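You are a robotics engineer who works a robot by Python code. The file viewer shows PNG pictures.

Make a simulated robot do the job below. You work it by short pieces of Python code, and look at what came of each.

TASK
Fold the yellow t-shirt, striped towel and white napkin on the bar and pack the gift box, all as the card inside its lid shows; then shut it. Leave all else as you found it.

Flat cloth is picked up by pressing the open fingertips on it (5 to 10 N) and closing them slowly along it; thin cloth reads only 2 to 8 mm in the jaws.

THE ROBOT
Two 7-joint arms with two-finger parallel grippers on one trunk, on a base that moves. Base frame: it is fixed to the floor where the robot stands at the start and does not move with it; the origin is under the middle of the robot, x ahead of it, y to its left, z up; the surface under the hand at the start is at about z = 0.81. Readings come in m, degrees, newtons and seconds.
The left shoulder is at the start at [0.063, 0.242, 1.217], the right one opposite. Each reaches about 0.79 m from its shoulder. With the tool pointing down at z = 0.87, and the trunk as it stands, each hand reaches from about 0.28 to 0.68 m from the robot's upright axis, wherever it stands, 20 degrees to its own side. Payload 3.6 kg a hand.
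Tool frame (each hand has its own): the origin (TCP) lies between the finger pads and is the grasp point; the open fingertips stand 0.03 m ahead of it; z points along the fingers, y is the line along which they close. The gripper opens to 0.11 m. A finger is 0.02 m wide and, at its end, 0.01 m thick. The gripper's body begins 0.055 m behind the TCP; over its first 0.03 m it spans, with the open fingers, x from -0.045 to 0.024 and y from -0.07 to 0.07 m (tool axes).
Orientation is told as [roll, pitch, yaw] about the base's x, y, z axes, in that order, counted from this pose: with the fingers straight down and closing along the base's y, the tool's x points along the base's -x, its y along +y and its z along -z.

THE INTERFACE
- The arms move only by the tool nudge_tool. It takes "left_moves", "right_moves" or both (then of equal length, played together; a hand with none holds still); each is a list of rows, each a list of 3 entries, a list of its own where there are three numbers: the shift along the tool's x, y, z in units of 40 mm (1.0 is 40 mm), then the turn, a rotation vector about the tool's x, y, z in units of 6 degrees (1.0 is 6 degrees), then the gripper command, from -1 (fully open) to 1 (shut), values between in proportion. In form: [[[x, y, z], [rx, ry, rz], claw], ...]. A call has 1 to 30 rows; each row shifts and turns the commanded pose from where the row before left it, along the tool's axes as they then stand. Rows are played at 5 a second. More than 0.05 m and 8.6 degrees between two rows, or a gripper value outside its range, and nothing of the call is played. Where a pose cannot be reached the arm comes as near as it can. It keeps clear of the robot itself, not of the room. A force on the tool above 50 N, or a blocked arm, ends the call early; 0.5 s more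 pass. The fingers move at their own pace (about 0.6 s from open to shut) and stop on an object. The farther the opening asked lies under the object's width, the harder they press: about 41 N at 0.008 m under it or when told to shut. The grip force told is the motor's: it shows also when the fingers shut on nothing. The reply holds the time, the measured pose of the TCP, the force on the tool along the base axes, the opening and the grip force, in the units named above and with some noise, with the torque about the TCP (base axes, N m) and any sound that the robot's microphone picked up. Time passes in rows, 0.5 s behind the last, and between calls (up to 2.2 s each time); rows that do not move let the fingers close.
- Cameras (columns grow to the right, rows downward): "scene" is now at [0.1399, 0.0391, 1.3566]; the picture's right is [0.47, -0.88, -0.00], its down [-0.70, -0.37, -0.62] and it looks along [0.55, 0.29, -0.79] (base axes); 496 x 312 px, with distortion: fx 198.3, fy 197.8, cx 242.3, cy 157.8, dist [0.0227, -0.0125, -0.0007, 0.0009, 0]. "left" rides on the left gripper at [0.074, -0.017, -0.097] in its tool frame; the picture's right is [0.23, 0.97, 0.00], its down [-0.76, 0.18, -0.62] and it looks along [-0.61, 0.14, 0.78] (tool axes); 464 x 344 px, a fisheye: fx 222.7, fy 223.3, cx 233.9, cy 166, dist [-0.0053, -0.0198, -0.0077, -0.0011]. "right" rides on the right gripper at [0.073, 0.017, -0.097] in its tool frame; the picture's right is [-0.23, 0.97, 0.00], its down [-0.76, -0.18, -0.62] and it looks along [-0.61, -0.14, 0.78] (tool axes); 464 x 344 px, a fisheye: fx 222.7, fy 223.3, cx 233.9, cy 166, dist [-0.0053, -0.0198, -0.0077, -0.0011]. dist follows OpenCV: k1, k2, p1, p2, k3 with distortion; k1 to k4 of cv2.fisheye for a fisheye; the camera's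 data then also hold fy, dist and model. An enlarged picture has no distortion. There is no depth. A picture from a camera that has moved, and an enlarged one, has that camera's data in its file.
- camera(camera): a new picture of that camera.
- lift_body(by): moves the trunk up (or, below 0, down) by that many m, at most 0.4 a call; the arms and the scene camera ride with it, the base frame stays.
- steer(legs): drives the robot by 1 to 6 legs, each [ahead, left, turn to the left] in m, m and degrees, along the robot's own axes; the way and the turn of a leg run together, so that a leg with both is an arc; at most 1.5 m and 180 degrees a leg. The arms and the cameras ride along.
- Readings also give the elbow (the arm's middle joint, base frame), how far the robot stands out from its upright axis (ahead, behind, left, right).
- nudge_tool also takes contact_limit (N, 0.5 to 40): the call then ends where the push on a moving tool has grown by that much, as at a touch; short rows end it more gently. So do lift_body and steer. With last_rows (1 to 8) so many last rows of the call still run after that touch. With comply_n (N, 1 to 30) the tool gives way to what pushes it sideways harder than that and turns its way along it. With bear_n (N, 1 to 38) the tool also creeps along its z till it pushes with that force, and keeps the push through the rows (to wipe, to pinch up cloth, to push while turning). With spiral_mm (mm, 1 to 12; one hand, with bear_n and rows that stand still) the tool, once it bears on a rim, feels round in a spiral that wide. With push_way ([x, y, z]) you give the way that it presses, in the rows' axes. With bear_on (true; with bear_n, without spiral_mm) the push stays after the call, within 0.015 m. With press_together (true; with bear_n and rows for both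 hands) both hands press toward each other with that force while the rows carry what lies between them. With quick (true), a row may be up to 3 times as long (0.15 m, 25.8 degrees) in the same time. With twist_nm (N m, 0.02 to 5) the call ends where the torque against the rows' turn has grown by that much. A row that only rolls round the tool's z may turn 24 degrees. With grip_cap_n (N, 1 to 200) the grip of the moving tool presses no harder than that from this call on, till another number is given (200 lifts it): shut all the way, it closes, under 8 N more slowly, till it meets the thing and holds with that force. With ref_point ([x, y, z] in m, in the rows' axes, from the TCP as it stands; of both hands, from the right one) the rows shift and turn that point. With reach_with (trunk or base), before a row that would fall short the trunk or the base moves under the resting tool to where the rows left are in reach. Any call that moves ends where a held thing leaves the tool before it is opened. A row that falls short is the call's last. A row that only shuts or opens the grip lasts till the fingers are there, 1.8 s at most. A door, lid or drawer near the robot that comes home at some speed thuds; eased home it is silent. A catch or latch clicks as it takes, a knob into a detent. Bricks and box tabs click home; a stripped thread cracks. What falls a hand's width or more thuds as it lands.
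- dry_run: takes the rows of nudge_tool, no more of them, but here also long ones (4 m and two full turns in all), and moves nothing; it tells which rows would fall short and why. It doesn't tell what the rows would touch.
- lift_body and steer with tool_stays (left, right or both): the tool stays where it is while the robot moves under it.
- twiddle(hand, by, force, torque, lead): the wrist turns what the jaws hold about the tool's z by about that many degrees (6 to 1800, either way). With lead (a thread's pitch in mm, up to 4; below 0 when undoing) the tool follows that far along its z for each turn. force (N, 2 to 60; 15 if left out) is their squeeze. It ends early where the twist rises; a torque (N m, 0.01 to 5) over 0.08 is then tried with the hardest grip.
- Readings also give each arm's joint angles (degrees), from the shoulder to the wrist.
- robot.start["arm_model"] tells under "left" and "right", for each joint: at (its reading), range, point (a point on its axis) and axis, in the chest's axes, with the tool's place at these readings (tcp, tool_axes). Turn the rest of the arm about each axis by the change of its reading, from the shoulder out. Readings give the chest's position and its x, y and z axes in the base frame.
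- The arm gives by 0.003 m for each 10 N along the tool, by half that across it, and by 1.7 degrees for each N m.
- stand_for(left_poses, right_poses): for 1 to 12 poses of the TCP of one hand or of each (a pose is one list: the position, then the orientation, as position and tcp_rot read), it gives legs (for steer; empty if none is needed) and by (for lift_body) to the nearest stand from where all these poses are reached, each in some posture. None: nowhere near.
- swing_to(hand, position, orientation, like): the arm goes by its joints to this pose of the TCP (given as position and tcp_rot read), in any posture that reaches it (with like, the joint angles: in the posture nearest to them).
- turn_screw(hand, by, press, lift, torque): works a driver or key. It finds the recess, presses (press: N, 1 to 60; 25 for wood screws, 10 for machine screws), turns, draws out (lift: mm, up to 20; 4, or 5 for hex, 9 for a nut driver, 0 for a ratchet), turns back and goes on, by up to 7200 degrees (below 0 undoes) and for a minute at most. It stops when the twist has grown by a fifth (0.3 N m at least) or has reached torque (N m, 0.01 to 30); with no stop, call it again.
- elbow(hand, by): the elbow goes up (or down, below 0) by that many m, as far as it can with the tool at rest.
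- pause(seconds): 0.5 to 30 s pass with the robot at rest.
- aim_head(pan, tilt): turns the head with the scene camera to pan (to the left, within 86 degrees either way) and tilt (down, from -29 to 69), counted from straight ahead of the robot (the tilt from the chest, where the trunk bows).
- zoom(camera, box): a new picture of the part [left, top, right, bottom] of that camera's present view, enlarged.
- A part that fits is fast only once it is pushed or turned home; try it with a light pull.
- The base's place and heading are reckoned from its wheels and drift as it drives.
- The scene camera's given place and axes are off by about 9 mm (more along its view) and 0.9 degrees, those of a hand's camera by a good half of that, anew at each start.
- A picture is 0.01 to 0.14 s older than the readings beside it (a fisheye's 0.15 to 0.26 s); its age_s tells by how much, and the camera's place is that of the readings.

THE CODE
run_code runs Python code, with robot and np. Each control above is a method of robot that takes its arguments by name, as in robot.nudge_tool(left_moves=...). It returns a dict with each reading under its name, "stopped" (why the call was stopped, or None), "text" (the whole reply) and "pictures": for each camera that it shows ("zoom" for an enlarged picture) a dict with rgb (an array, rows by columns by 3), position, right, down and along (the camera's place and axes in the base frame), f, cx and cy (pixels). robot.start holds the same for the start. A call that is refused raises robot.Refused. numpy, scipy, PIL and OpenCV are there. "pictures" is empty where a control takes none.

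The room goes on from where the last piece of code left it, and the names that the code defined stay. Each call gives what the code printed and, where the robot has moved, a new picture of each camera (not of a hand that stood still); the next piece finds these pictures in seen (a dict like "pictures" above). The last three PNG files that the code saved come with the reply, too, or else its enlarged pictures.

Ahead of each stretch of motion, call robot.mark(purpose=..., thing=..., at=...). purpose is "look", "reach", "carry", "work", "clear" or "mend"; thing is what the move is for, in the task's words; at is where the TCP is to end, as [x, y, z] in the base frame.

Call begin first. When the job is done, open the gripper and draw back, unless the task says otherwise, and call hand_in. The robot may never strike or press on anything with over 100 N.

Request:
begin()

```text
The code runs in /workdir/runs/start0.
t: 0.0
left_position: [0.4376, 0.3658, 1.1562]
left_tcp_rot: [-0.3, 0.0, -0.1]
left_contact_force: [0.0, 0.0, 0.0]
left_ft_torque: [0.0, 0.0, 0.0]
left_width: 0.1099
left_grip_force: 0.2
left_joint angles: [142.3, 63.6, -123.7, 104.2, 147.9, -114.1, 73.0]
left_elbow: [0.1873, 0.51, 1.32]
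right_position: [0.436, 0.0031, 1.1717]
right_tcp_rot: [0.0, 0.3, -0.3]
right_contact_force: [0.0, 0.0, 0.0]
right_ft_torque: [0.0, 0.0, 0.0]
right_width: 0.1099
right_grip_force: 0.0
right_joint angles: [123.7, 10.7, -97.0, 88.9, -98.0, 108.2, -138.0]
right_elbow: [0.3429, -0.2709, 1.3541]
trunk travel left (down, up): [-0.332, 0.431]
robot x, y, heading: [0.0033, -0.0039, -0.2]
stands out: [0.5, 0.27, 0.58, 0.33]
chest position: [0.0436, 0.0001, 1.2189]
chest axes: [[0.9927, 0.0, -0.1204], [0.0, 1.0, -0.0002], [0.1204, 0.0002, 0.9927]]
head pan, tilt: [27.8, 51.9]
at 0 s; pictures: scene, right, left
```

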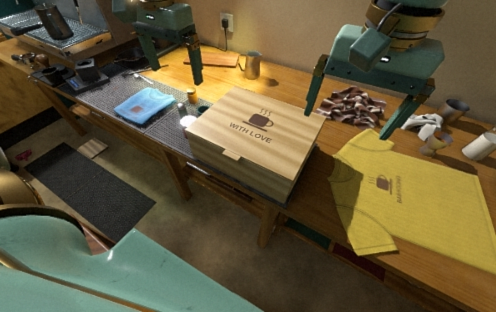

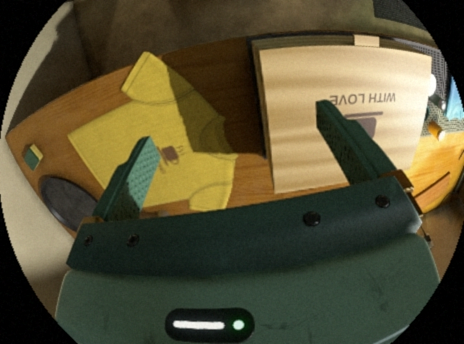

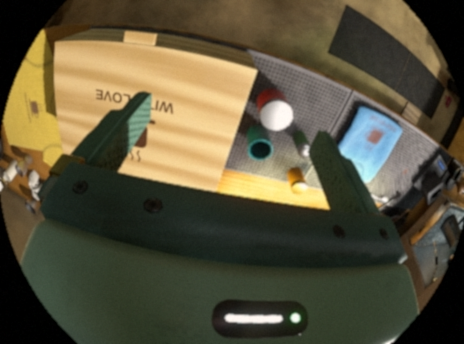

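```python
import numpy as np, cv2
from PIL import Image
print(robot.start.keys())
for k,v in robot.start.items():
    if k not in ('pictures','text'): print(k, v)
for k,v in robot.start['pictures'].items():
    print(k,{a:b for a,b in v.items() if a!='rgb'})
r=robot.zoom(camera='scene',box=[300,60,496,200])
print(r['text'])
print({a:b for a,b in r['pictures']['zoom'].items() if a!='rgb'}, r['pictures']['zoom']['rgb'].shape)
r=robot.zoom(camera='scene',box=[100,40,330,210])
r=robot.zoom(camera='scene',box=[300,110,496,290])
```

```text
dict_keys(['stopped', 'text', 't', 'left_position', 'left_tcp_rot', 'left_contact_force', 'left_ft_torque', 'left_width', 'left_grip_force', 'left_joint angles', 'left_elbow', 'right_position', 'right_tcp_rot', 'right_contact_force', 'right_ft_torque', 'right_width', 'right_grip_force', 'right_joint angles', 'right_elbow', 'trunk travel left (down, up)', 'robot x, y, heading', 'stands out', 'chest position', 'chest axes', 'head pan, tilt', 'pictures', 'arm_model'])
stopped None
t 0.0
left_position [0.4376, 0.3658, 1.1562]
left_tcp_rot [-0.3, 0.0, -0.1]
left_contact_force [0.0, 0.0, 0.0]
left_ft_torque [0.0, 0.0, 0.0]
left_width 0.1099
left_grip_force 0.2
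left_joint angles [142.3, 63.6, -123.7, 104.2, 147.9, -114.1, 73.0]
left_elbow [0.1873, 0.51, 1.32]
right_position [0.436, 0.0031, 1.1717]
right_tcp_rot [0.0, 0.3, -0.3]
right_contact_force [0.0, 0.0, 0.0]
right_ft_torque [0.0, 0.0, 0.0]
right_width 0.1099
right_grip_force 0.0
right_joint angles [123.7, 10.7, -97.0, 88.9, -98.0, 108.2, -138.0]
right_elbow [0.3429, -0.2709, 1.3541]
trunk travel left (down, up) [-0.332, 0.431]
robot x, y, heading [0.0033, -0.0039, -0.2]
stands out [0.5, 0.27, 0.58, 0.33]
chest position [0.0436, 0.0001, 1.2189]
chest axes [[0.9927, 0.0, -0.1204], [0.0, 1.0, -0.0002], [0.1204, 0.0002, 0.9927]]
head pan, tilt [27.8, 51.9]
arm_model {'left': {'at': [142.32, 63.61, -123.74, 104.2, 147.94, -114.1, 72.97], 'range': [[-66.0, 170.0], [-23.0, 147.0], [-147.0, 147.0], [2.0, 144.0], [-164.0, 164.0], [-164.0, 164.0], [-172.0, 172.0]], 'point': [[0.0193, 0.1735, 0.0002], [0.0193, 0.2415, 0.0003], [0.0448, 0.3253, 0.0332], [0.1301, 0.5102, 0.1174], [0.218, 0.4796, 0.1436], [0.3748, 0.3663, 0.1742], [0.3815, 0.366, 0.1196]], 'axis': [[0.0, -1.0, -0.0002], [-0.7918, -0.0001, 0.6108], [-0.2715, -0.8957, -0.3521], [0.3546, 0.247, -0.9018], [-0.8008, 0.5781, -0.1565], [-0.8826, -0.2496, 0.3984], [-0.1202, 0.0054, 0.9927]], 'slides': [False, False, False, False, False, False, False], 'tcp': [0.3977, 0.3653, -0.0144], 'tool_axes': [[-0.9928, 0.0016, -0.1202], [0.0023, 1.0, -0.0052], [0.1202, -0.0054, -0.9927]]}, 'right': {'at': [123.69, 10.66, -97.03, 88.89, -97.99, 108.19, -137.99], 'range': [[-66.0, 170.0], [-23.0, 147.0], [-147.0, 147.0], [2.0, 144.0], [-164.0, 164.0], [-164.0, 164.0], [-172.0, 172.0]], 'point': [[0.0194, -0.1739, 0.0002], [0.0194, -0.2419, 0.0002], [0.0959, -0.2593, 0.0512], [0.2808, -0.2712, 0.1704], [0.3263, -0.1876, 0.1873], [0.3726, 0.0027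, 0.1894], [0.3789, 0.0026, 0.1347]], 'axis': [[0.0, -1.0, -0.0002], [0.5552, 0.0002, -0.8317], [0.8174, -0.185, 0.5456], [-0.5322, 0.1202, 0.8381], [0.2363, 0.9716, 0.0107], [-0.5149, 0.6462, -0.5633], [0.1149, -0.0003, -0.9934]], 'slides': [False, False, False, False, False, False, False], 'tcp': [0.3944, 0.0026, 0.0006], 'tool_axes': [[-0.9934, 0.0051, -0.1149], [0.0051, 1.0, 0.0002], [0.1149, -0.0003, -0.9934]]}}
scene {'position': array([0.1399, 0.0391, 1.3566]), 'right': array([ 4.670e-01, -8.843e-01, -1.000e-04]), 'down': array([-0.6959, -0.3675, -0.617 ]), 'along': array([ 0.5455,  0.2882, -0.787 ]), 'f': 198.3, 'cx': 242.3, 'cy': 157.8, 'fy': 197.8, 'dist': array([ 0.0227, -0.0125, -0.0007,  0.0009,  0.    ]), 'model': 'radial', 'age_s': 0.023}
right {'position': array([0.3636, 0.0214, 1.2704]), 'right': array([ 0.2311,  0.9729, -0.0025]), 'down': array([ 0.7647, -0.1801,  0.6187]), 'along': array([ 0.6015, -0.1451, -0.7856]), 'f': 222.7, 'cx': 233.9, 'cy': 166.0, 'fy': 223.3, 'dist': array([-0.0053, -0.0198, -0.0077, -0.0011]), 'model': 'fisheye', 'age_s': 0.162}
left {'position': array([0.3638, 0.3499, 1.2528]), 'right': array([-0.2265,  0.974 , -0.0057]), 'down': array([0.7625, 0.1809, 0.6213]), 'along': array([ 0.6061,  0.1364, -0.7836]), 'f': 222.7, 'cx': 233.9, 'cy': 166.0, 'fy': 223.3, 'dist': array([-0.0053, -0.0198, -0.0077, -0.0011]), 'model': 'fisheye', 'age_s': 0.183}
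2.23 times; it has an f, cx and cy of its own
{'position': array([0.1399, 0.0391, 1.3566]), 'right': array([ 4.670e-01, -8.843e-01, -1.000e-04]), 'down': array([-0.6959, -0.3675, -0.617 ]), 'along': array([ 0.5455,  0.2882, -0.787 ]), 'f': 441.7, 'cx': -79.7, 'cy': 217.2, 'age_s': 0.023} (312, 496, 3)
at 0 s; pictures: 002_zoom.png, 003_zoom.png, 004_zoom.png
```

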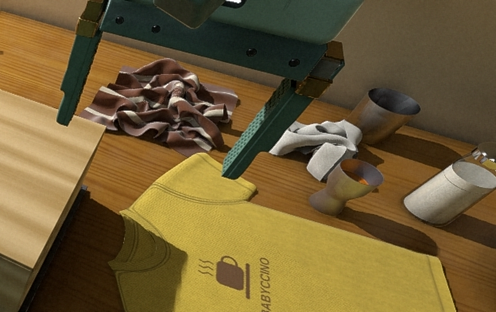

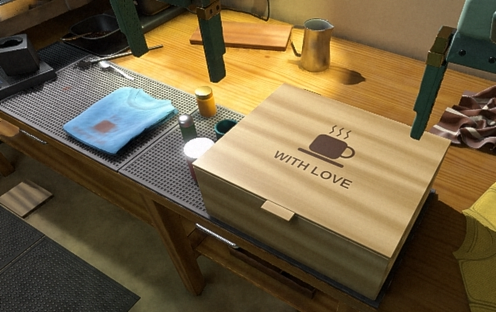

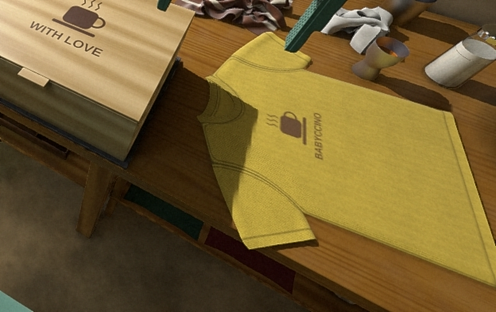

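```python
from scipy.spatial.transform import Rotation as Rot
def camR(p): return np.array([p['right'],p['down'],p['along']]).T
def ray(p,u,v):
    fy=p.get('fy',p['f']); m=p.get('model')
    K=np.array([[p['f'],0,p['cx']],[0,fy,p['cy']],[0,0,1.]])
    pt=np.array([[[u,v]]],float)
    if m=='fisheye': n=cv2.fisheye.undistortPoints(pt,K,np.array(p['dist'],float))[0,0]
    elif m=='radial': n=cv2.undistortPoints(pt,K,np.array(p['dist'],float))[0,0]
    else: n=np.array([(u-p['cx'])/p['f'],(v-p['cy'])/fy])
    d=camR(p)@np.array([n[0],n[1],1.]); return d/np.linalg.norm(d)
def onz(p,u,v,z):
    d=ray(p,u,v); o=np.array(p['position']); return o+d*(z-o[2])/d[2]
def proj(p,P):
    P=np.atleast_2d(np.array(P,float)); c=(P-np.array(p['position']))@camR(p)
    fy=p.get('fy',p['f']); m=p.get('model')
    if m=='fisheye':
        r=np.hypot(c[:,0],c[:,1]); th=np.arctan2(r,c[:,2]); k=p['dist']
        td=th*(1+k[0]*th**2+k[1]*th**4+k[2]*th**6+k[3]*th**8)
        x=c[:,0]/np.maximum(r,1e-9)*td; y=c[:,1]/np.maximum(r,1e-9)*td
        bad=th>1.35
    else:
        x=c[:,0]/c[:,2]; y=c[:,1]/c[:,2]; bad=c[:,2]<=0
        if m=='radial':
            k=p['dist']; r2=x*x+y*y; s=1+k[0]*r2+k[1]*r2**2+k[4]*r2**3
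            bad=bad|(r2>3.2)
            x,y=x*s+2*k[2]*x*y+k[3]*(r2+2*x*x), y*s+k[2]*(r2+2*y*y)+2*k[3]*x*y
    out=np.stack([p['f']*x+p['cx'],fy*y+p['cy']],1); out[bad]=-1e4
    return out
def tri(obs):
    A=np.zeros((3,3));b=np.zeros(3);L=[]
    for p,u,v in obs:
        d=ray(p,u,v);M=np.eye(3)-np.outer(d,d);A+=M;b+=M@np.array(p['position']);L.append((M,np.array(p['position'])))
    X=np.linalg.solve(A,b); return X,[round(float(np.linalg.norm(M@(X-o))),4) for M,o in L]
def ortho(ps,z,xr,yr,res=0.001,grid=0.05,name='o.png'):
    # top view: up = +x, left = +y
    if isinstance(ps,dict): ps=[ps]
    xs=np.arange(xr[1],xr[0],-res); ys=np.arange(yr[1],yr[0],-res)
    X,Y=np.meshgrid(xs,ys,indexing='ij'); P=np.stack([X.ravel(),Y.ravel(),np.full(X.size,z)],1)
    img=np.zeros(X.shape+(3,),np.uint8)
    for p in ps:
        uv=proj(p,P).astype(np.float32); H,W=p['rgb'].shape[:2]
        im=cv2.remap(p['rgb'],uv[:,0].reshape(X.shape),uv[:,1].reshape(X.shape),cv2.INTER_CUBIC)
        ok=((uv[:,0]>=0)&(uv[:,0]<W-1)&(uv[:,1]>=0)&(uv[:,1]<H-1)).reshape(X.shape)
        img[ok]=im[ok]
    raw=img.copy()
    if grid:
        ov=img.copy()
        for x in np.arange(np.ceil(xr[0]/grid)*grid,xr[1],grid):
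            r=int(round((xr[1]-x)/res)); cv2.line(ov,(0,r),(img.shape[1],r),(0,255,255),1)
        for y in np.arange(np.ceil(yr[0]/grid)*grid,yr[1],grid):
            c=int(round((yr[1]-y)/res)); cv2.line(ov,(c,0),(c,img.shape[0]),(0,255,255),1)
        img=cv2.addWeighted(ov,0.3,img,0.7,0)
        for x in np.arange(np.ceil(xr[0]/grid)*grid,xr[1],grid):
            r=int(round((xr[1]-x)/res)); cv2.putText(img,'%.2f'%x,(0,r-2),0,0.4,(255,255,255),1)
        for y in np.arange(np.ceil(yr[0]/grid)*grid,yr[1],grid):
            c=int(round((yr[1]-y)/res)); cv2.putText(img,'%.2f'%y,(c+1,10),0,0.35,(255,255,255),1)
    if name: Image.fromarray(img).save(name)
    return raw
def save(p,name,s=2):
    im=p['rgb'] if isinstance(p,dict) else p
    Image.fromarray(cv2.resize(im,None,fx=s,fy=s,interpolation=cv2.INTER_CUBIC)).save(name)
def Z(cam,box): return robot.zoom(camera=cam,box=[int(b) for b in box])['pictures']['zoom']
def C(cam): return robot.camera(camera=cam)['pictures'][cam]
S0=robot.start['pictures']
robot.mark(purpose='look',thing='the bar with the cloths',at=[0.436,0.003,1.172])
r=robot.aim_head(pan=-25,tilt=45)
print(r['text'])
S1=C('scene')
save(S1,'a.png',2.5)
```

```text
t: 1.6
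left_position: [0.4378, 0.3657, 1.1562]
left_tcp_rot: [-0.3, 0.1, -0.1]
left_contact_force: [0.0, 0.0, 0.0]
left_ft_torque: [-0.01, 0.0, 0.0]
left_width: 0.1099
left_grip_force: 0.1
left_joint angles: [142.3, 63.6, -123.7, 104.1, 148.0, -114.1, 72.9]
left_elbow: [0.1873, 0.51, 1.32]
right_position: [0.436, 0.0029, 1.172]
right_tcp_rot: [-0.1, 0.4, -0.3]
right_contact_force: [-0.2, -0.2, 0.1]
right_ft_torque: [0.04, -0.02, 0.0]
right_width: 0.1099
right_grip_force: 0.1
right_joint angles: [123.7, 10.7, -97.0, 88.9, -98.0, 108.2, -138.1]
right_elbow: [0.343, -0.2709, 1.3549]
trunk travel left (down, up): [-0.332, 0.431]
robot x, y, heading: [0.0033, -0.0039, -0.2]
stands out: [0.5, 0.27, 0.58, 0.33]
chest position: [0.0436, 0.0001, 1.2189]
chest axes: [[0.9927, 0.0, -0.1204], [-0.0001, 1.0, -0.0002], [0.1204, 0.0002, 0.9927]]
head pan, tilt: [-25.0, 45.0]
at 2 s; pictures: scene, a.png
```

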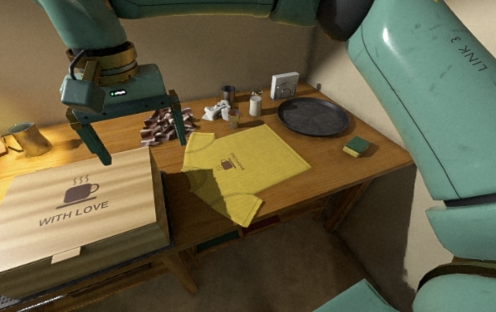

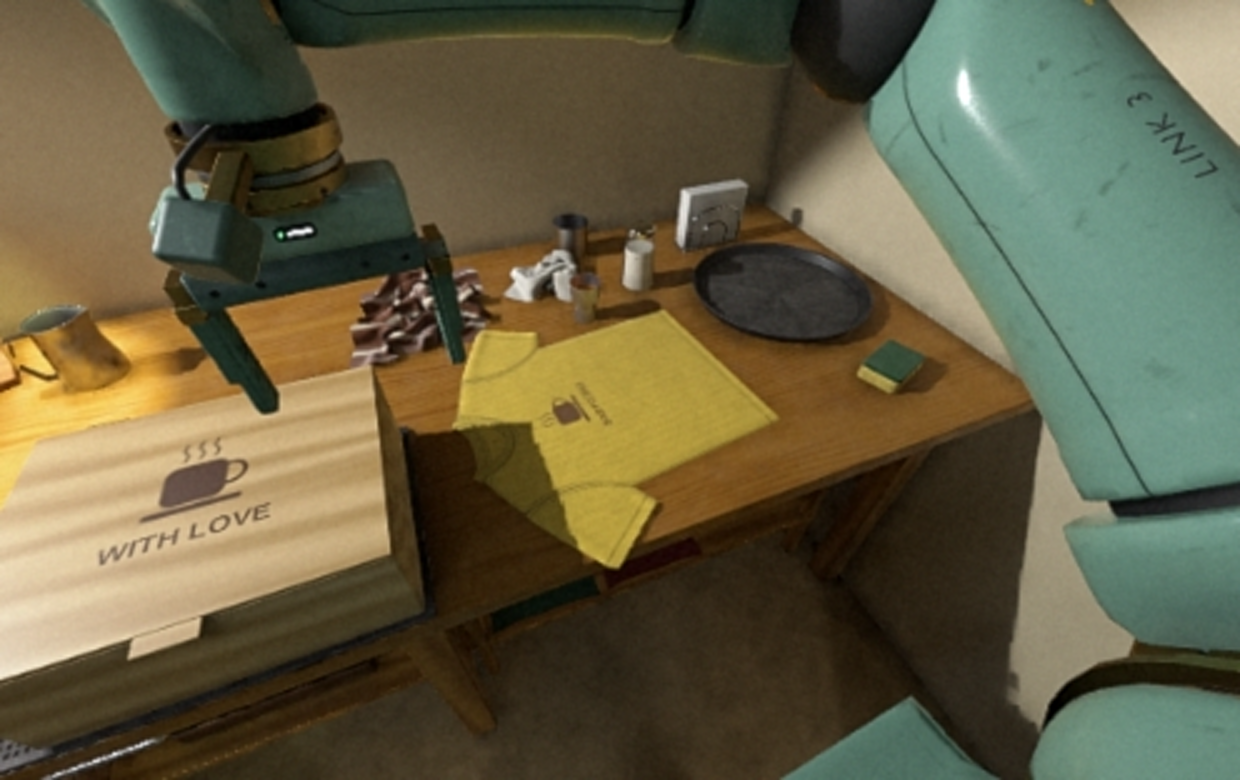

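```python
L0=C('left');R0=C('right')
save(L0,'l.png',2.5);save(R0,'r.png',2.5)
zs=[Z('scene',[130,60,300,170]),Z('scene',[160,110,330,240]),Z('scene',[260,60,430,180])]
_=ortho([S1,S0['scene']]+zs,0.81,(0.25,1.1),(-0.9,0.6),res=0.0012)
```

```text
at 2 s; pictures: l.png, r.png, o.png
```

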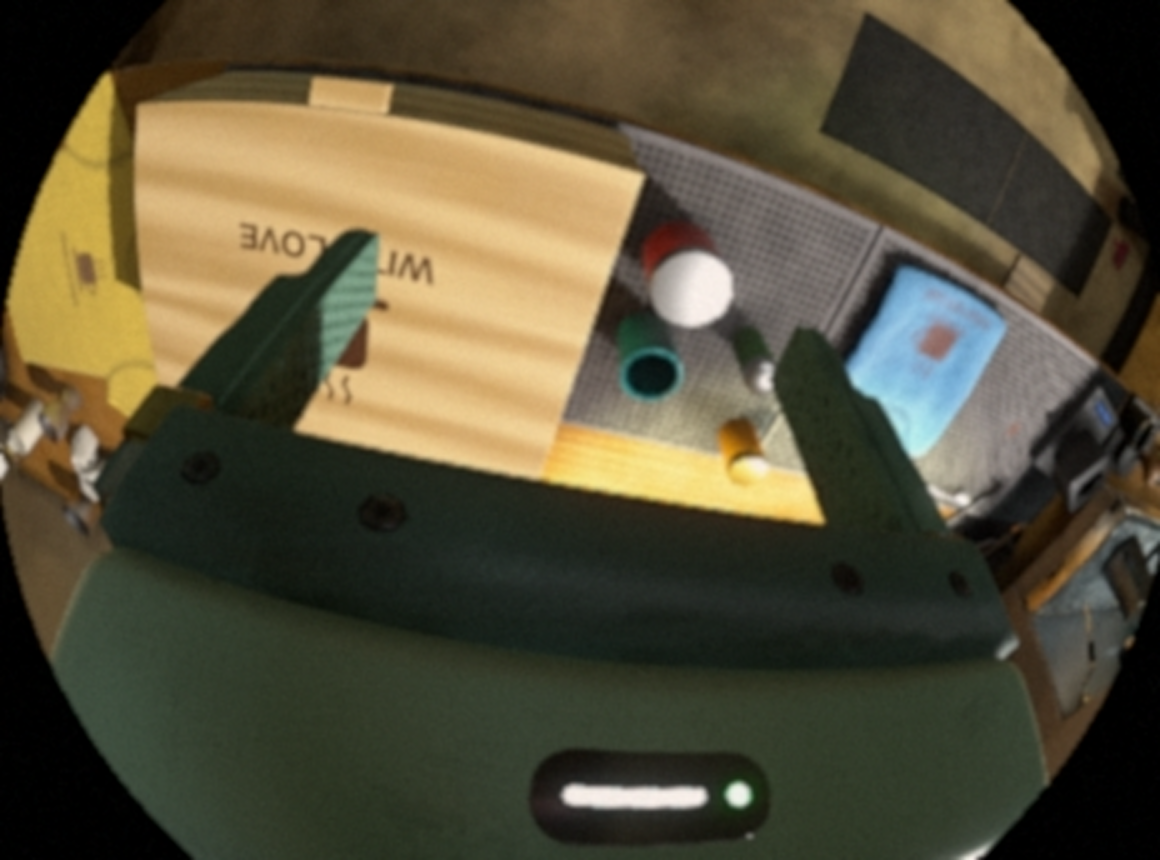

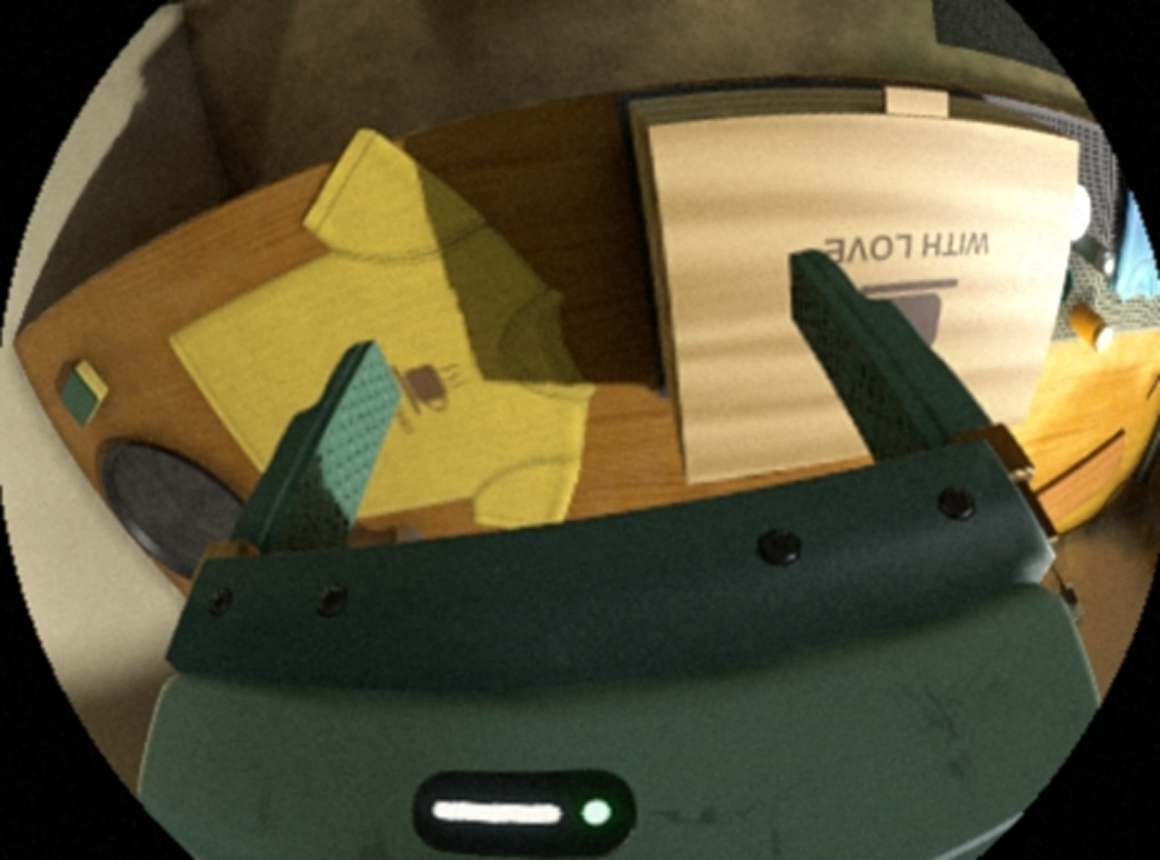

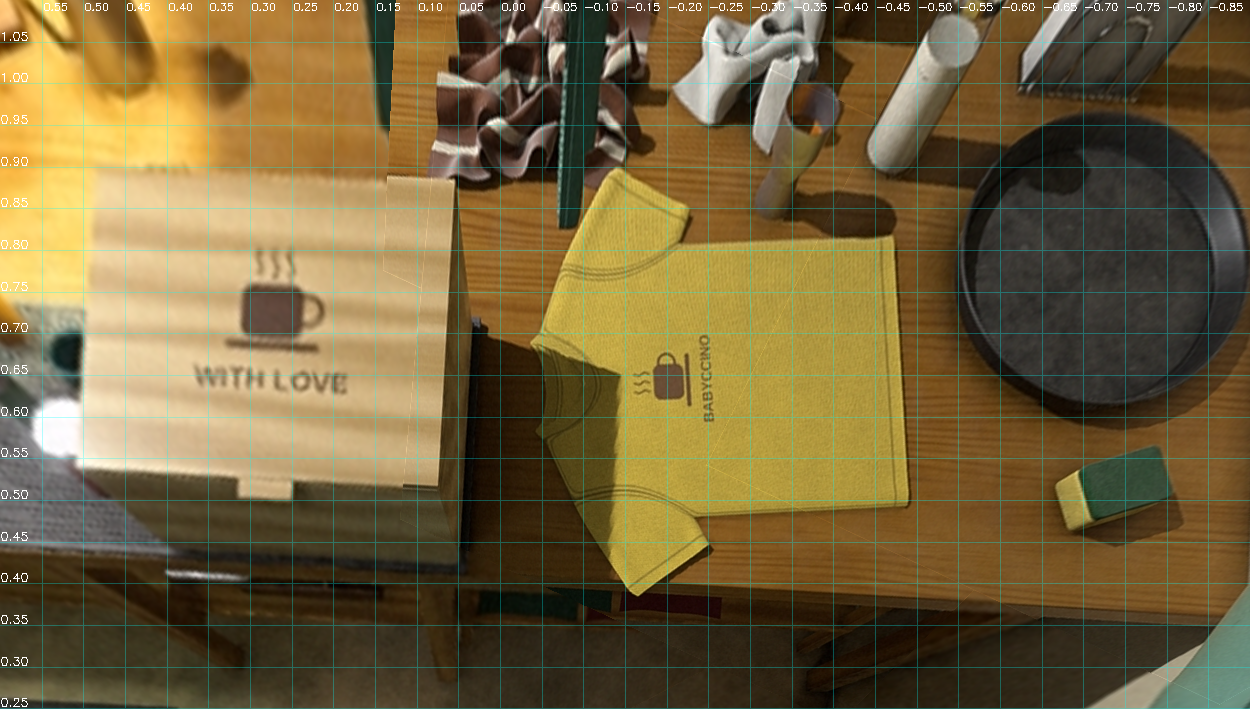

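```python
zt=Z('scene',[0,200,180,312]); save(zt,'a.png',2.5)
zl=Z('left',[40,10,280,110]); save(zl,'l.png',2.5)
zr=Z('right',[240,10,440,210]); save(zr,'r.png',2.5)
```

```text
at 2 s; pictures: a.png, l.png, r.png
```

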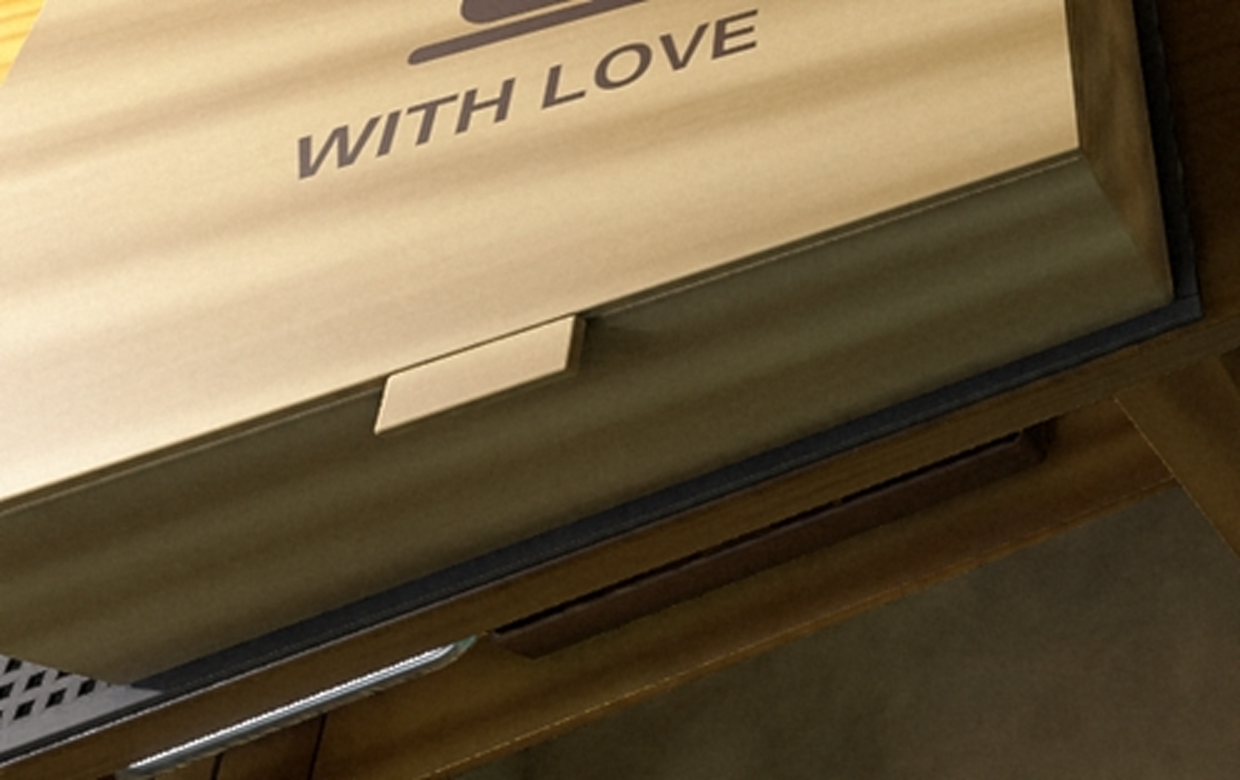

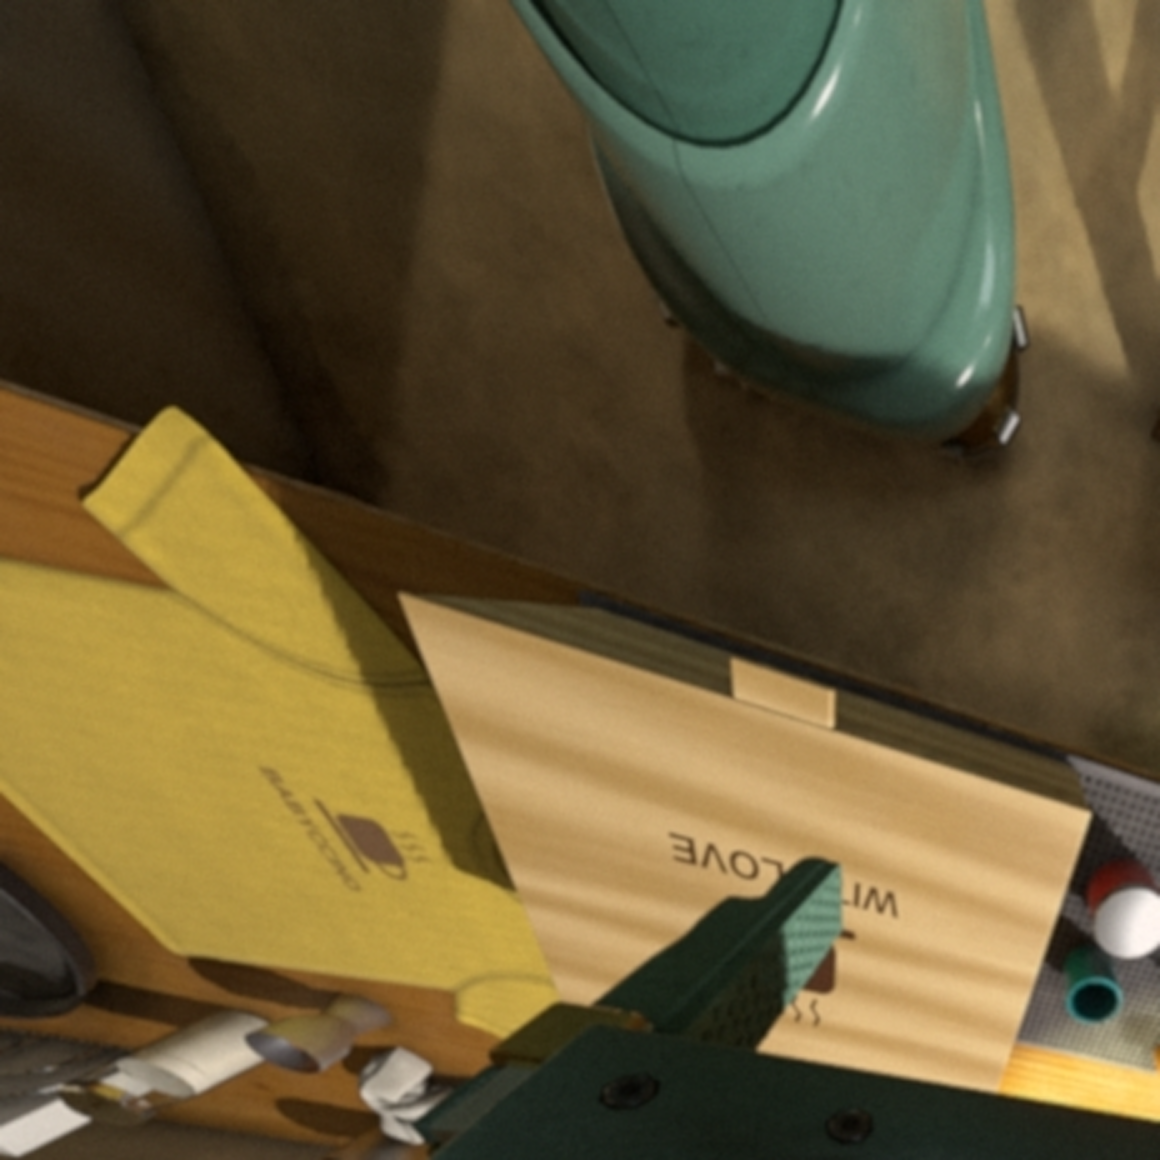

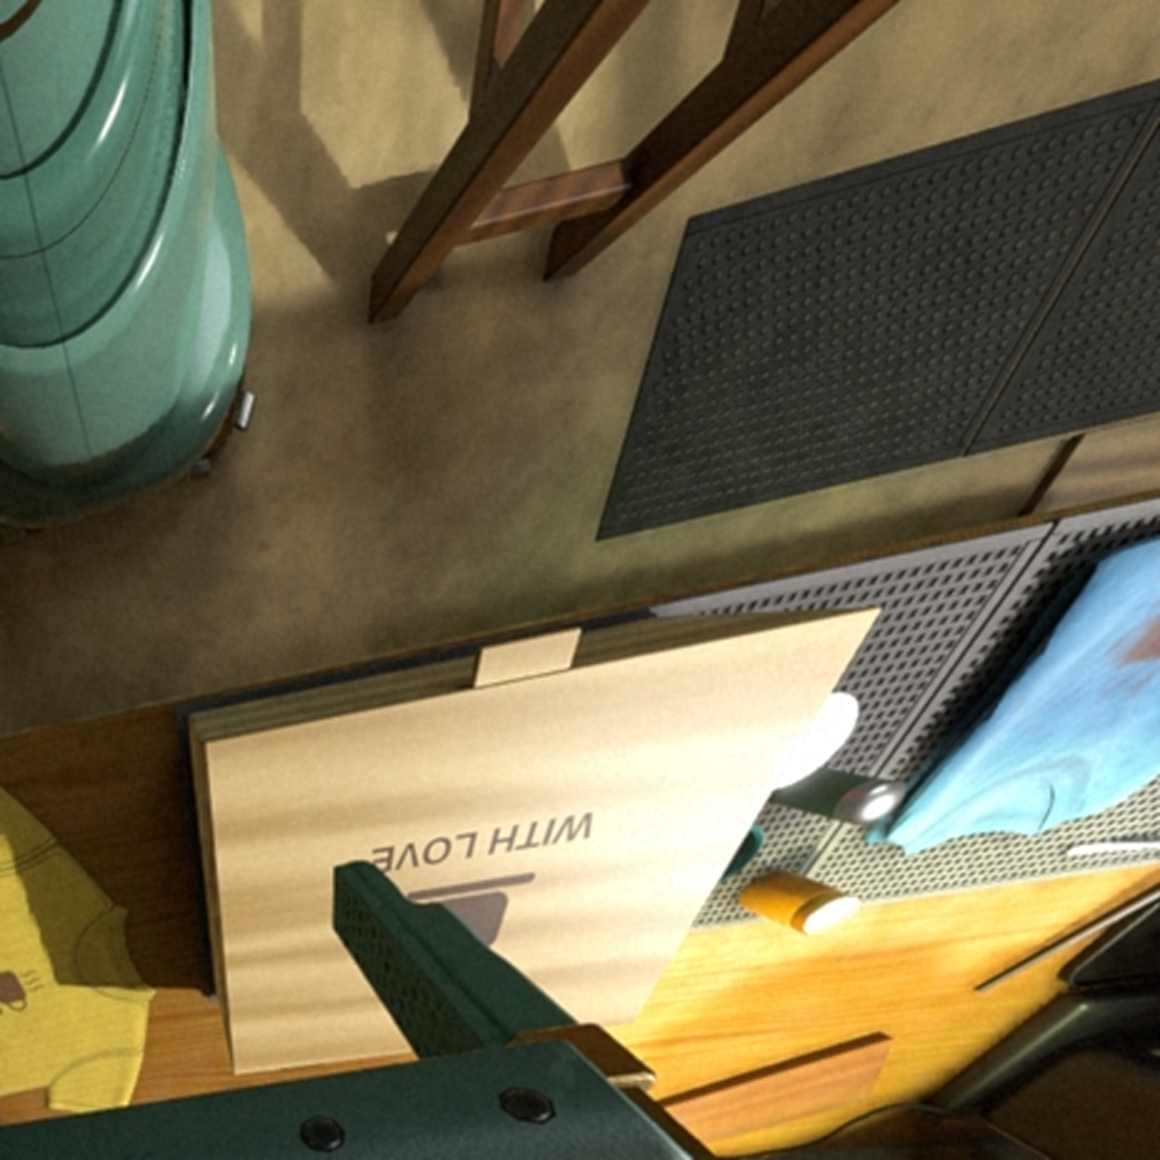

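```python
np.set_printoptions(precision=4,suppress=True,linewidth=150)
def q(p,u,v,s=2.5): return (p,(u+0.5)/s-0.5,(v+0.5)/s-0.5)
print({a:b for a,b in zl.items() if a!='rgb'})
pts={
'FR':[q(zt,1079,148),q(zl,398,593),q(zr,206,742)],
'FL':[q(zl,1092,813),q(zr,881,607)],
'tabFR':[q(zt,565,368),q(zl,731,657),q(zr,481,649)],
'tabFL':[q(zt,375,432),q(zl,836,691),q(zr,581,628)],
'tabBR':[q(zt,574,317),q(zl,733,697),q(zr,475,686)],
'tabBL':[q(zt,388,377),q(zl,836,728),q(zr,571,667)],
'baseFR':[q(zt,1172,301),q(zr,189,716)],
'BR':[q(S1,372,366),q(zr,235,1073)],
'sleeve1':[q(S1,615,569),q(zl,172,405),q(R0,367,128)],
'sleeve2':[q(S1,657,498),q(zl,82,497),q(R0,304,222)],
'hemN':[q(S1,778,419),q(R0,170,339)],
'hemF':[q(S1,664,310),q(zl,178,951)],
}
for k,o in pts.items(): print(k,*tri(o))
```

```text
{'position': array([0.3641, 0.3498, 1.2528]), 'right': array([-0.2264,  0.974 , -0.0057]), 'down': array([0.7628, 0.181 , 0.6209]), 'along': array([ 0.6057,  0.1362, -0.7839]), 'f': 193.1, 'cx': 414.1, 'cy': 414.1, 'age_s': 0.195}
FR [0.4168 0.0465 0.949 ] [0.0067, 0.0073, 0.0021]
FL [0.4341 0.3978 0.9425] [0.0041, 0.0041]
tabFR [0.4076 0.1961 0.9492] [0.0082, 0.0086, 0.0012]
tabFL [0.4108 0.246  0.9476] [0.0093, 0.0093, 0.0007]
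tabBR [0.4242 0.1952 0.9494] [0.0074, 0.0078, 0.0006]
tabBL [0.4277 0.2457 0.9473] [0.009, 0.0092, 0.0003]
baseFR [0.4136 0.0432 0.845 ] [0.0013, 0.0013]
BR [0.6875 0.029  0.9586] [0.001, 0.001]
sleeve1 [ 0.3743 -0.1592  0.8229] [0.0064, 0.0087, 0.0065]
sleeve2 [ 0.4321 -0.2466  0.8254] [0.0095, 0.0125, 0.0075]
hemN [ 0.4764 -0.4596  0.8513] [0.0055, 0.0055]
hemF [ 0.8039 -0.4648  0.8144] [0.0043, 0.0043]
at 2 s; pictures: none, as the robot has not moved
```

```python
R0m=np.diag([-1.,1,-1])
def rpy2R(rpy): return Rot.from_euler('xyz',rpy,degrees=True).as_matrix()@R0m
def R2rpy(R): return Rot.from_matrix(R@R0m).as_euler('xyz',degrees=True)
ST=dict(r)
def pose(h,st=None):
    st=st or ST
    return np.array(st[h+'_position']),rpy2R(st[h+'_tcp_rot'])
def tips(h,st=None):
    st=st or ST
    p,R=pose(h,st); w=st[h+'_width']/2
    return np.array([p+R@np.array([a,s*(w+b),0.03]) for s in(-1,1) for b in (0,0.01) for a in (-0.01,0.01)])
def mark(p,P,s=2.5,col=(255,0,255)):
    im=cv2.resize(p['rgb'],None,fx=s,fy=s,interpolation=cv2.INTER_CUBIC)
    for u,v in proj(p,P):
        cv2.circle(im,(int((u+.5)*s),int((v+.5)*s)),2,col,-1)
    return im
zl2=Z('left',[120,60,340,200]);zr2=Z('right',[120,60,340,200]);zs2=Z('scene',[80,110,200,180])
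Image.fromarray(mark(zl2,tips('left'))).save('l.png')
Image.fromarray(mark(zr2,tips('right'))).save('r.png')
Image.fromarray(mark(zs2,tips('right'))).save('a.png')
```

```text
at 2 s; pictures: l.png, r.png, a.png
```

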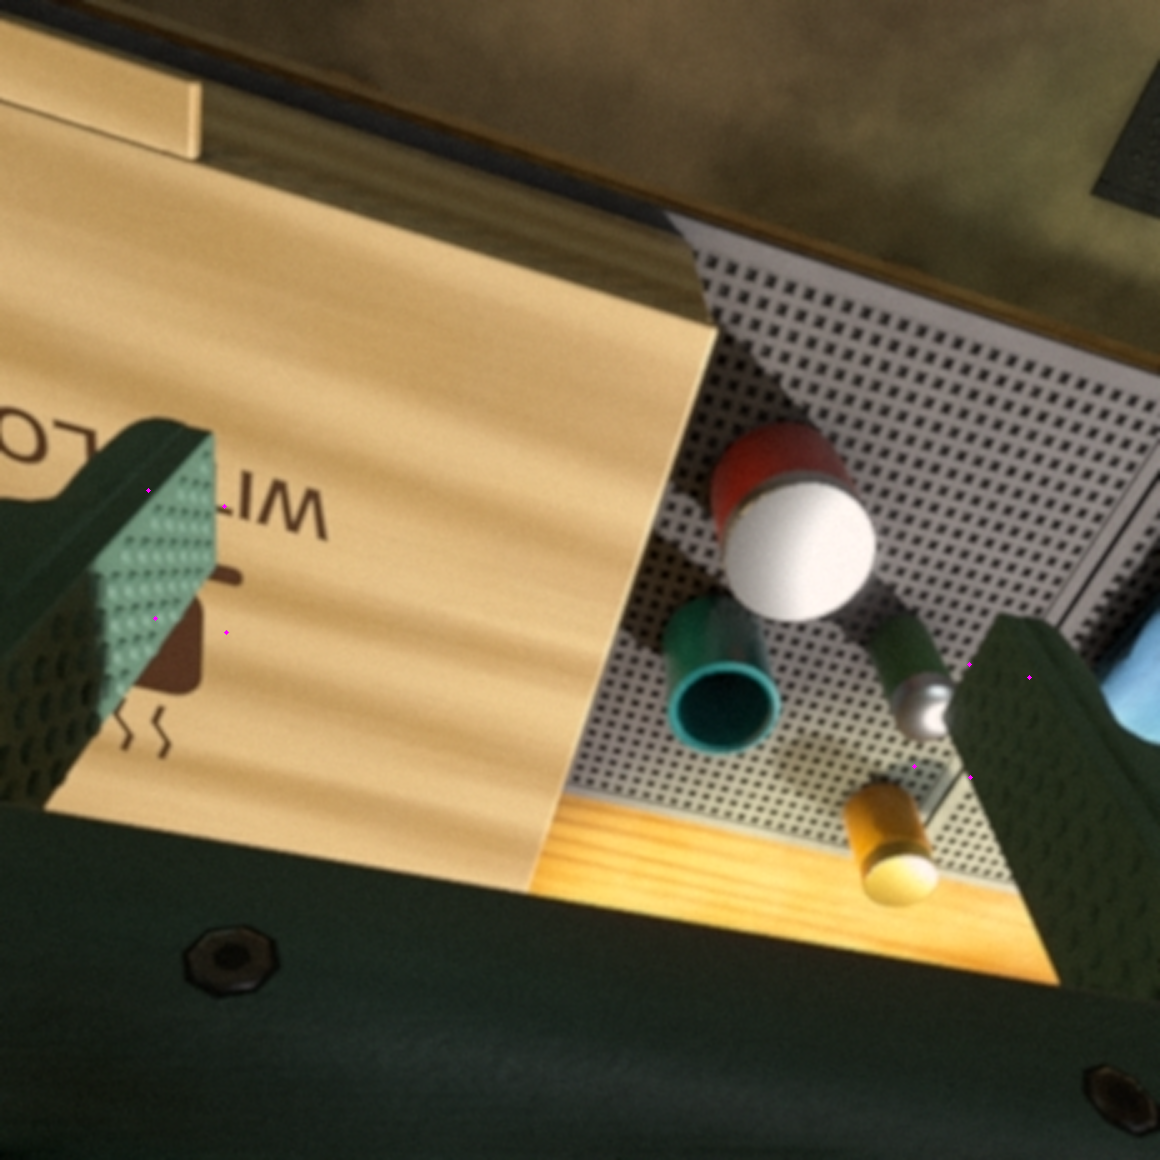

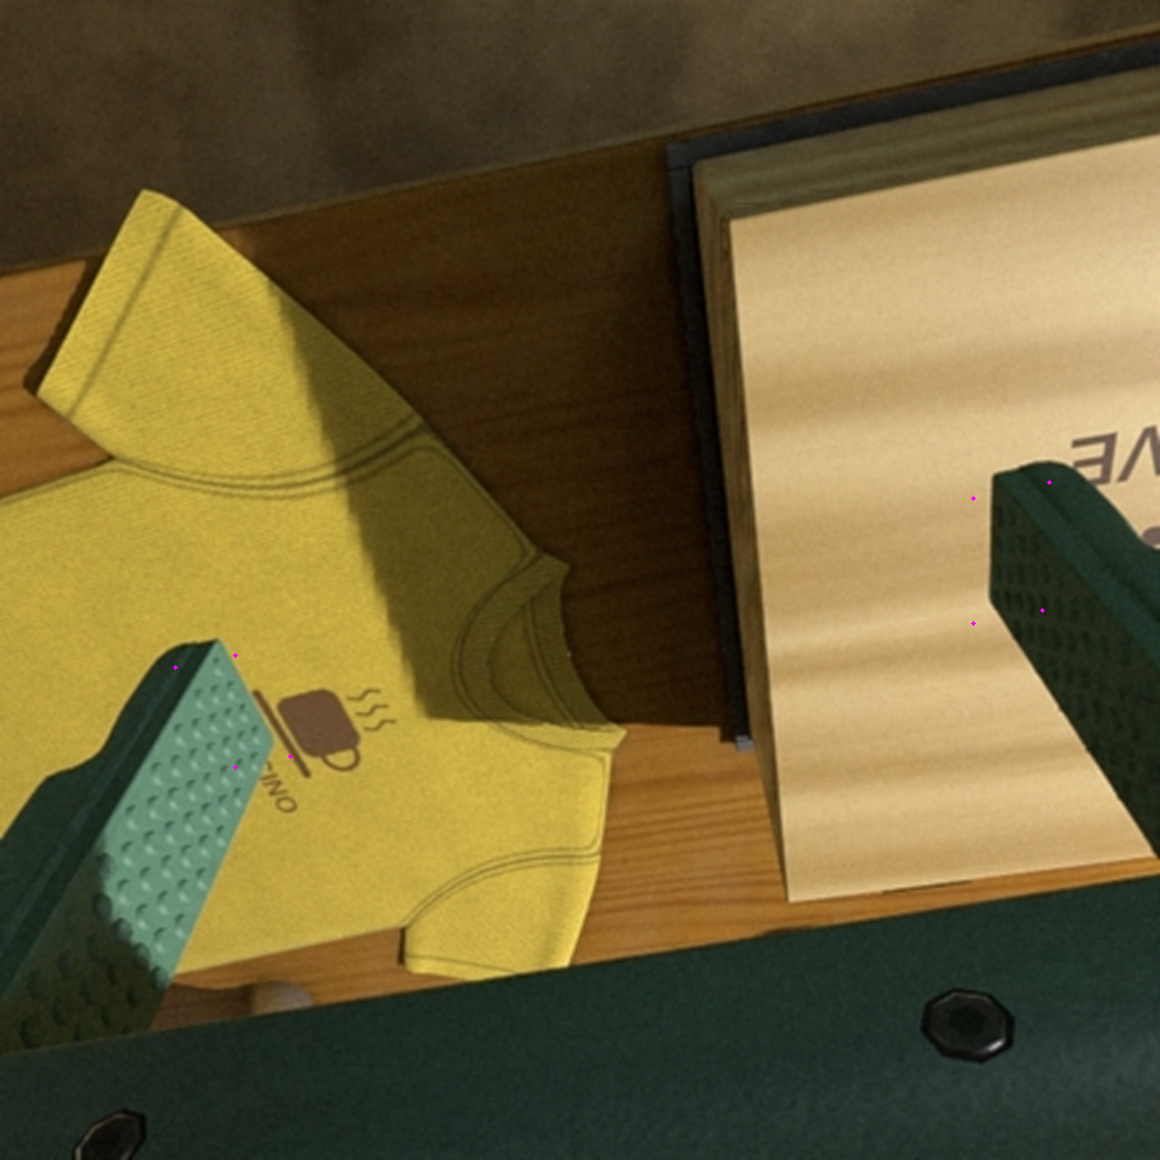

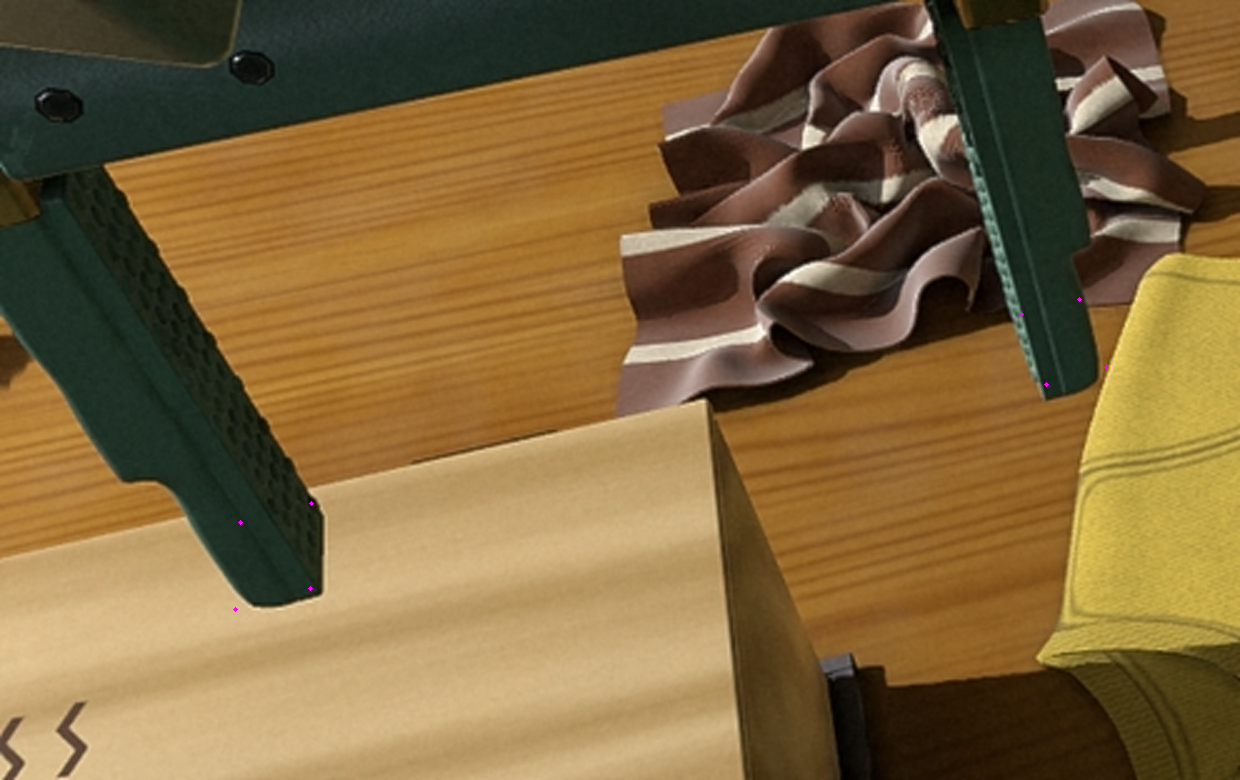

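```python
from scipy.optimize import least_squares
CAL={c:np.zeros(6) for c in('scene','left','right')}
def corr(p,cam,cal=None,ext=None):
    c=(cal or CAL)[cam]; R=camR(p); o=dict(p)
    U,_,Vt=np.linalg.svd(R);R=U@Vt
    pos=np.array(p['position'])+R@c[:3]; R=R@Rot.from_rotvec(c[3:]).as_matrix()
    if ext is not None:
        pos=pos+ext[:3]; R=Rot.from_rotvec(ext[3:]).as_matrix()@R
    o['position']=pos;o['right'],o['down'],o['along']=R.T
    return o
# observations: (cam, picture, u, v, point name or known xyz, pose key)
OBS=[]
def add(name,cam,pq,key=None): OBS.append((name,cam,pq[0],pq[1],pq[2],key))
camof={id(zt):'scene',id(S1):'scene',id(zl):'left',id(zr):'right',id(R0):'right',id(zl2):'left',id(zr2):'right',id(zs2):'scene'}
pts['FR'].append(q(zr2,731,219)); pts['FL'].append(q(zl2,717,328)); pts['tabFL'].append(q(zl2,201,82)); pts['tabBL'].append(q(zl2,200,160))
pts['BR']=[q(zs2,707,400),q(zr2,789,901),q(zr,235,1073)]
pts['baseFR'].append(q(zr2,692,163))
pts['neckF']=[q(zs2,1037,660),q(zr2,627,734)]
pts['mat']=[q(zs2,853,654),q(zr2,737,749)]
del pts['mat']; del pts['sleeve1']
pts['matFR']=[q(zt,1201,317),q(zr2,668,145),q(zl,581,591)]
pts['W']=[q(zt,297,138),q(zl2,328,540),q(zr,591,838)]
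pts['E']=[q(zt,758,46),q(zl,669,833),q(zr2,1071,437)]
for k,o in pts.items():
    for pq in o:
        c=camof[id(pq[0])]; add(k,c,pq,None if c=='scene' else c+'0')
tl=tips('left');trr=tips('right')
KN=[]  # known: cam,pq,xyz,key
for c,p,T,L in(('left',zl2,tl,[(1,214,433),(0,216,563),(5,997,616),(4,945,718)]),('right',zr2,trr,[(1,218,640),(0,274,742),(5,993,475),(4,990,600)])):
    for i,u,v in L: KN.append((c,q(p,u,v),T[i],None))
for i,u,v in[(5,322,594),(4,324,510),(1,1046,399)]: KN.append(('scene',q(zs2,u,v),trr[i],'right0'))
def BA(zpri={},verbose=True):
    names=sorted({o[0] for o in OBS}); keys=sorted({o[5] for o in OBS if o[5]}|{k[3] for k in KN if k[3]})
    X0=[]
    for n in names:
        ob=[(corr(o[2],o[1]),o[3],o[4]) for o in OBS if o[0]==n]
        X0.append(tri(ob)[0])
    x0=np.concatenate([CAL['scene'],CAL['left'],CAL['right'],np.zeros(6*len(keys)),np.ravel(X0)])
    def un(x):
        cal=dict(scene=x[:6],left=x[6:12],right=x[12:18]); E={k:x[18+6*i:24+6*i] for i,k in enumerate(keys)}
        X=dict(zip(names,x[18+6*len(keys):].reshape(-1,3))); return cal,E,X
    def ang(p,u,v,P):
        d=ray(p,u,v); e=P-p['position']; e/=np.linalg.norm(e); return np.cross(d,e)
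    def f(x):
        cal,E,X=un(x); r=[]
        for n,c,p,u,v,k in OBS: r.append(ang(corr(p,c,cal,E.get(k)),u,v,X[n])/0.002)
        for c,(p,u,v),P,k in KN: r.append(ang(corr(p,c,cal),u,v,P+(E[k][:3] if k else 0))/0.003)
        r.append(cal['scene']/np.array([.005,.005,.008,.009,.009,.009]))
        for c in('left','right'): r.append(cal[c]/np.array([.004,.004,.005,.006,.006,.006]))
        for k in keys: r.append(E[k]/np.array([.002,.002,.002,.004,.004,.004]))
        for n,(z,s) in zpri.items(): r.append([(X[n][2]-z)/s])
        return np.concatenate(r)
    s=least_squares(f,x0,loss='soft_l1',x_scale=0.01); cal,E,X=un(s.x)
    if verbose:
        print('cost',s.cost)
        for c in cal: print(c,cal[c][:3]*1000,np.degrees(cal[c][3:]))
        for k in E: print(k,E[k][:3]*1000,np.degrees(E[k][3:]))
        rr=f(s.x)
        for n in names: print(n,X[n],[round(float(np.linalg.norm(rr[3*i:3*i+3])),1) for i,o in enumerate(OBS) if o[0]==n])
        print([round(float(np.linalg.norm(rr[3*(i+len(OBS)):3*(i+len(OBS))+3])),1) for i in range(len(KN))])
    return cal,E,X
cal,E,X=BA()
CAL.update(cal)
```

```text
cost 25.151359919510295
scene [  0.7786  -0.6449 -10.0107] [ 0.1137  0.2996 -0.5719]
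left [-1.0066  6.8933  7.6403] [-0.1673 -0.2351 -0.2649]
right [-0.8544  1.7302  6.6527] [0.0021 0.3372 0.0463]
left0 [ 0.3829 -1.616   0.7877] [-0.1032 -0.0685 -0.0724]
right0 [-0.1398  1.6708 -1.2858] [ 0.1929 -0.0628  0.0917]
BR [0.7051 0.0322 0.9442] [0.1, 0.6, 0.6]
E [0.5107 0.1464 0.9466] [0.3, 0.7, 0.9]
FL [0.4409 0.3943 0.9465] [0.5, 0.1, 0.5]
FR [0.4224 0.0469 0.947 ] [0.2, 0.7, 0.6, 0.4]
W [0.5344 0.2865 0.9483] [0.2, 0.7, 0.7]
baseFR [0.4221 0.0464 0.8175] [0.5, 0.5, 0.7]
hemF [ 0.8206 -0.4801  0.8113] [0.1, 0.1]
hemN [ 0.4969 -0.4977  0.8117] [0.1, 0.1]
matFR [0.4141 0.0378 0.814 ] [1.3, 0.2, 0.7]
neckF [ 0.696  -0.0392  0.7998] [0.9, 0.6]
sleeve2 [ 0.4398 -0.2532  0.8163] [4.1, 1.7, 0.4]
tabBL [0.4323 0.2469 0.9452] [0.7, 0.8, 0.2, 0.5]
tabBR [0.4292 0.1961 0.9475] [0.6, 0.6, 0.2]
tabFL [0.4152 0.2473 0.9448] [1.1, 0.5, 0.2, 0.5]
tabFR [0.4125 0.197  0.9464] [0.7, 0.1, 0.4]
[0.5, 2.2, 2.5, 1.5, 1.0, 0.9, 1.4, 1.2, 0.5, 0.3, 0.7]
at 2 s; pictures: none, as the robot has not moved
```

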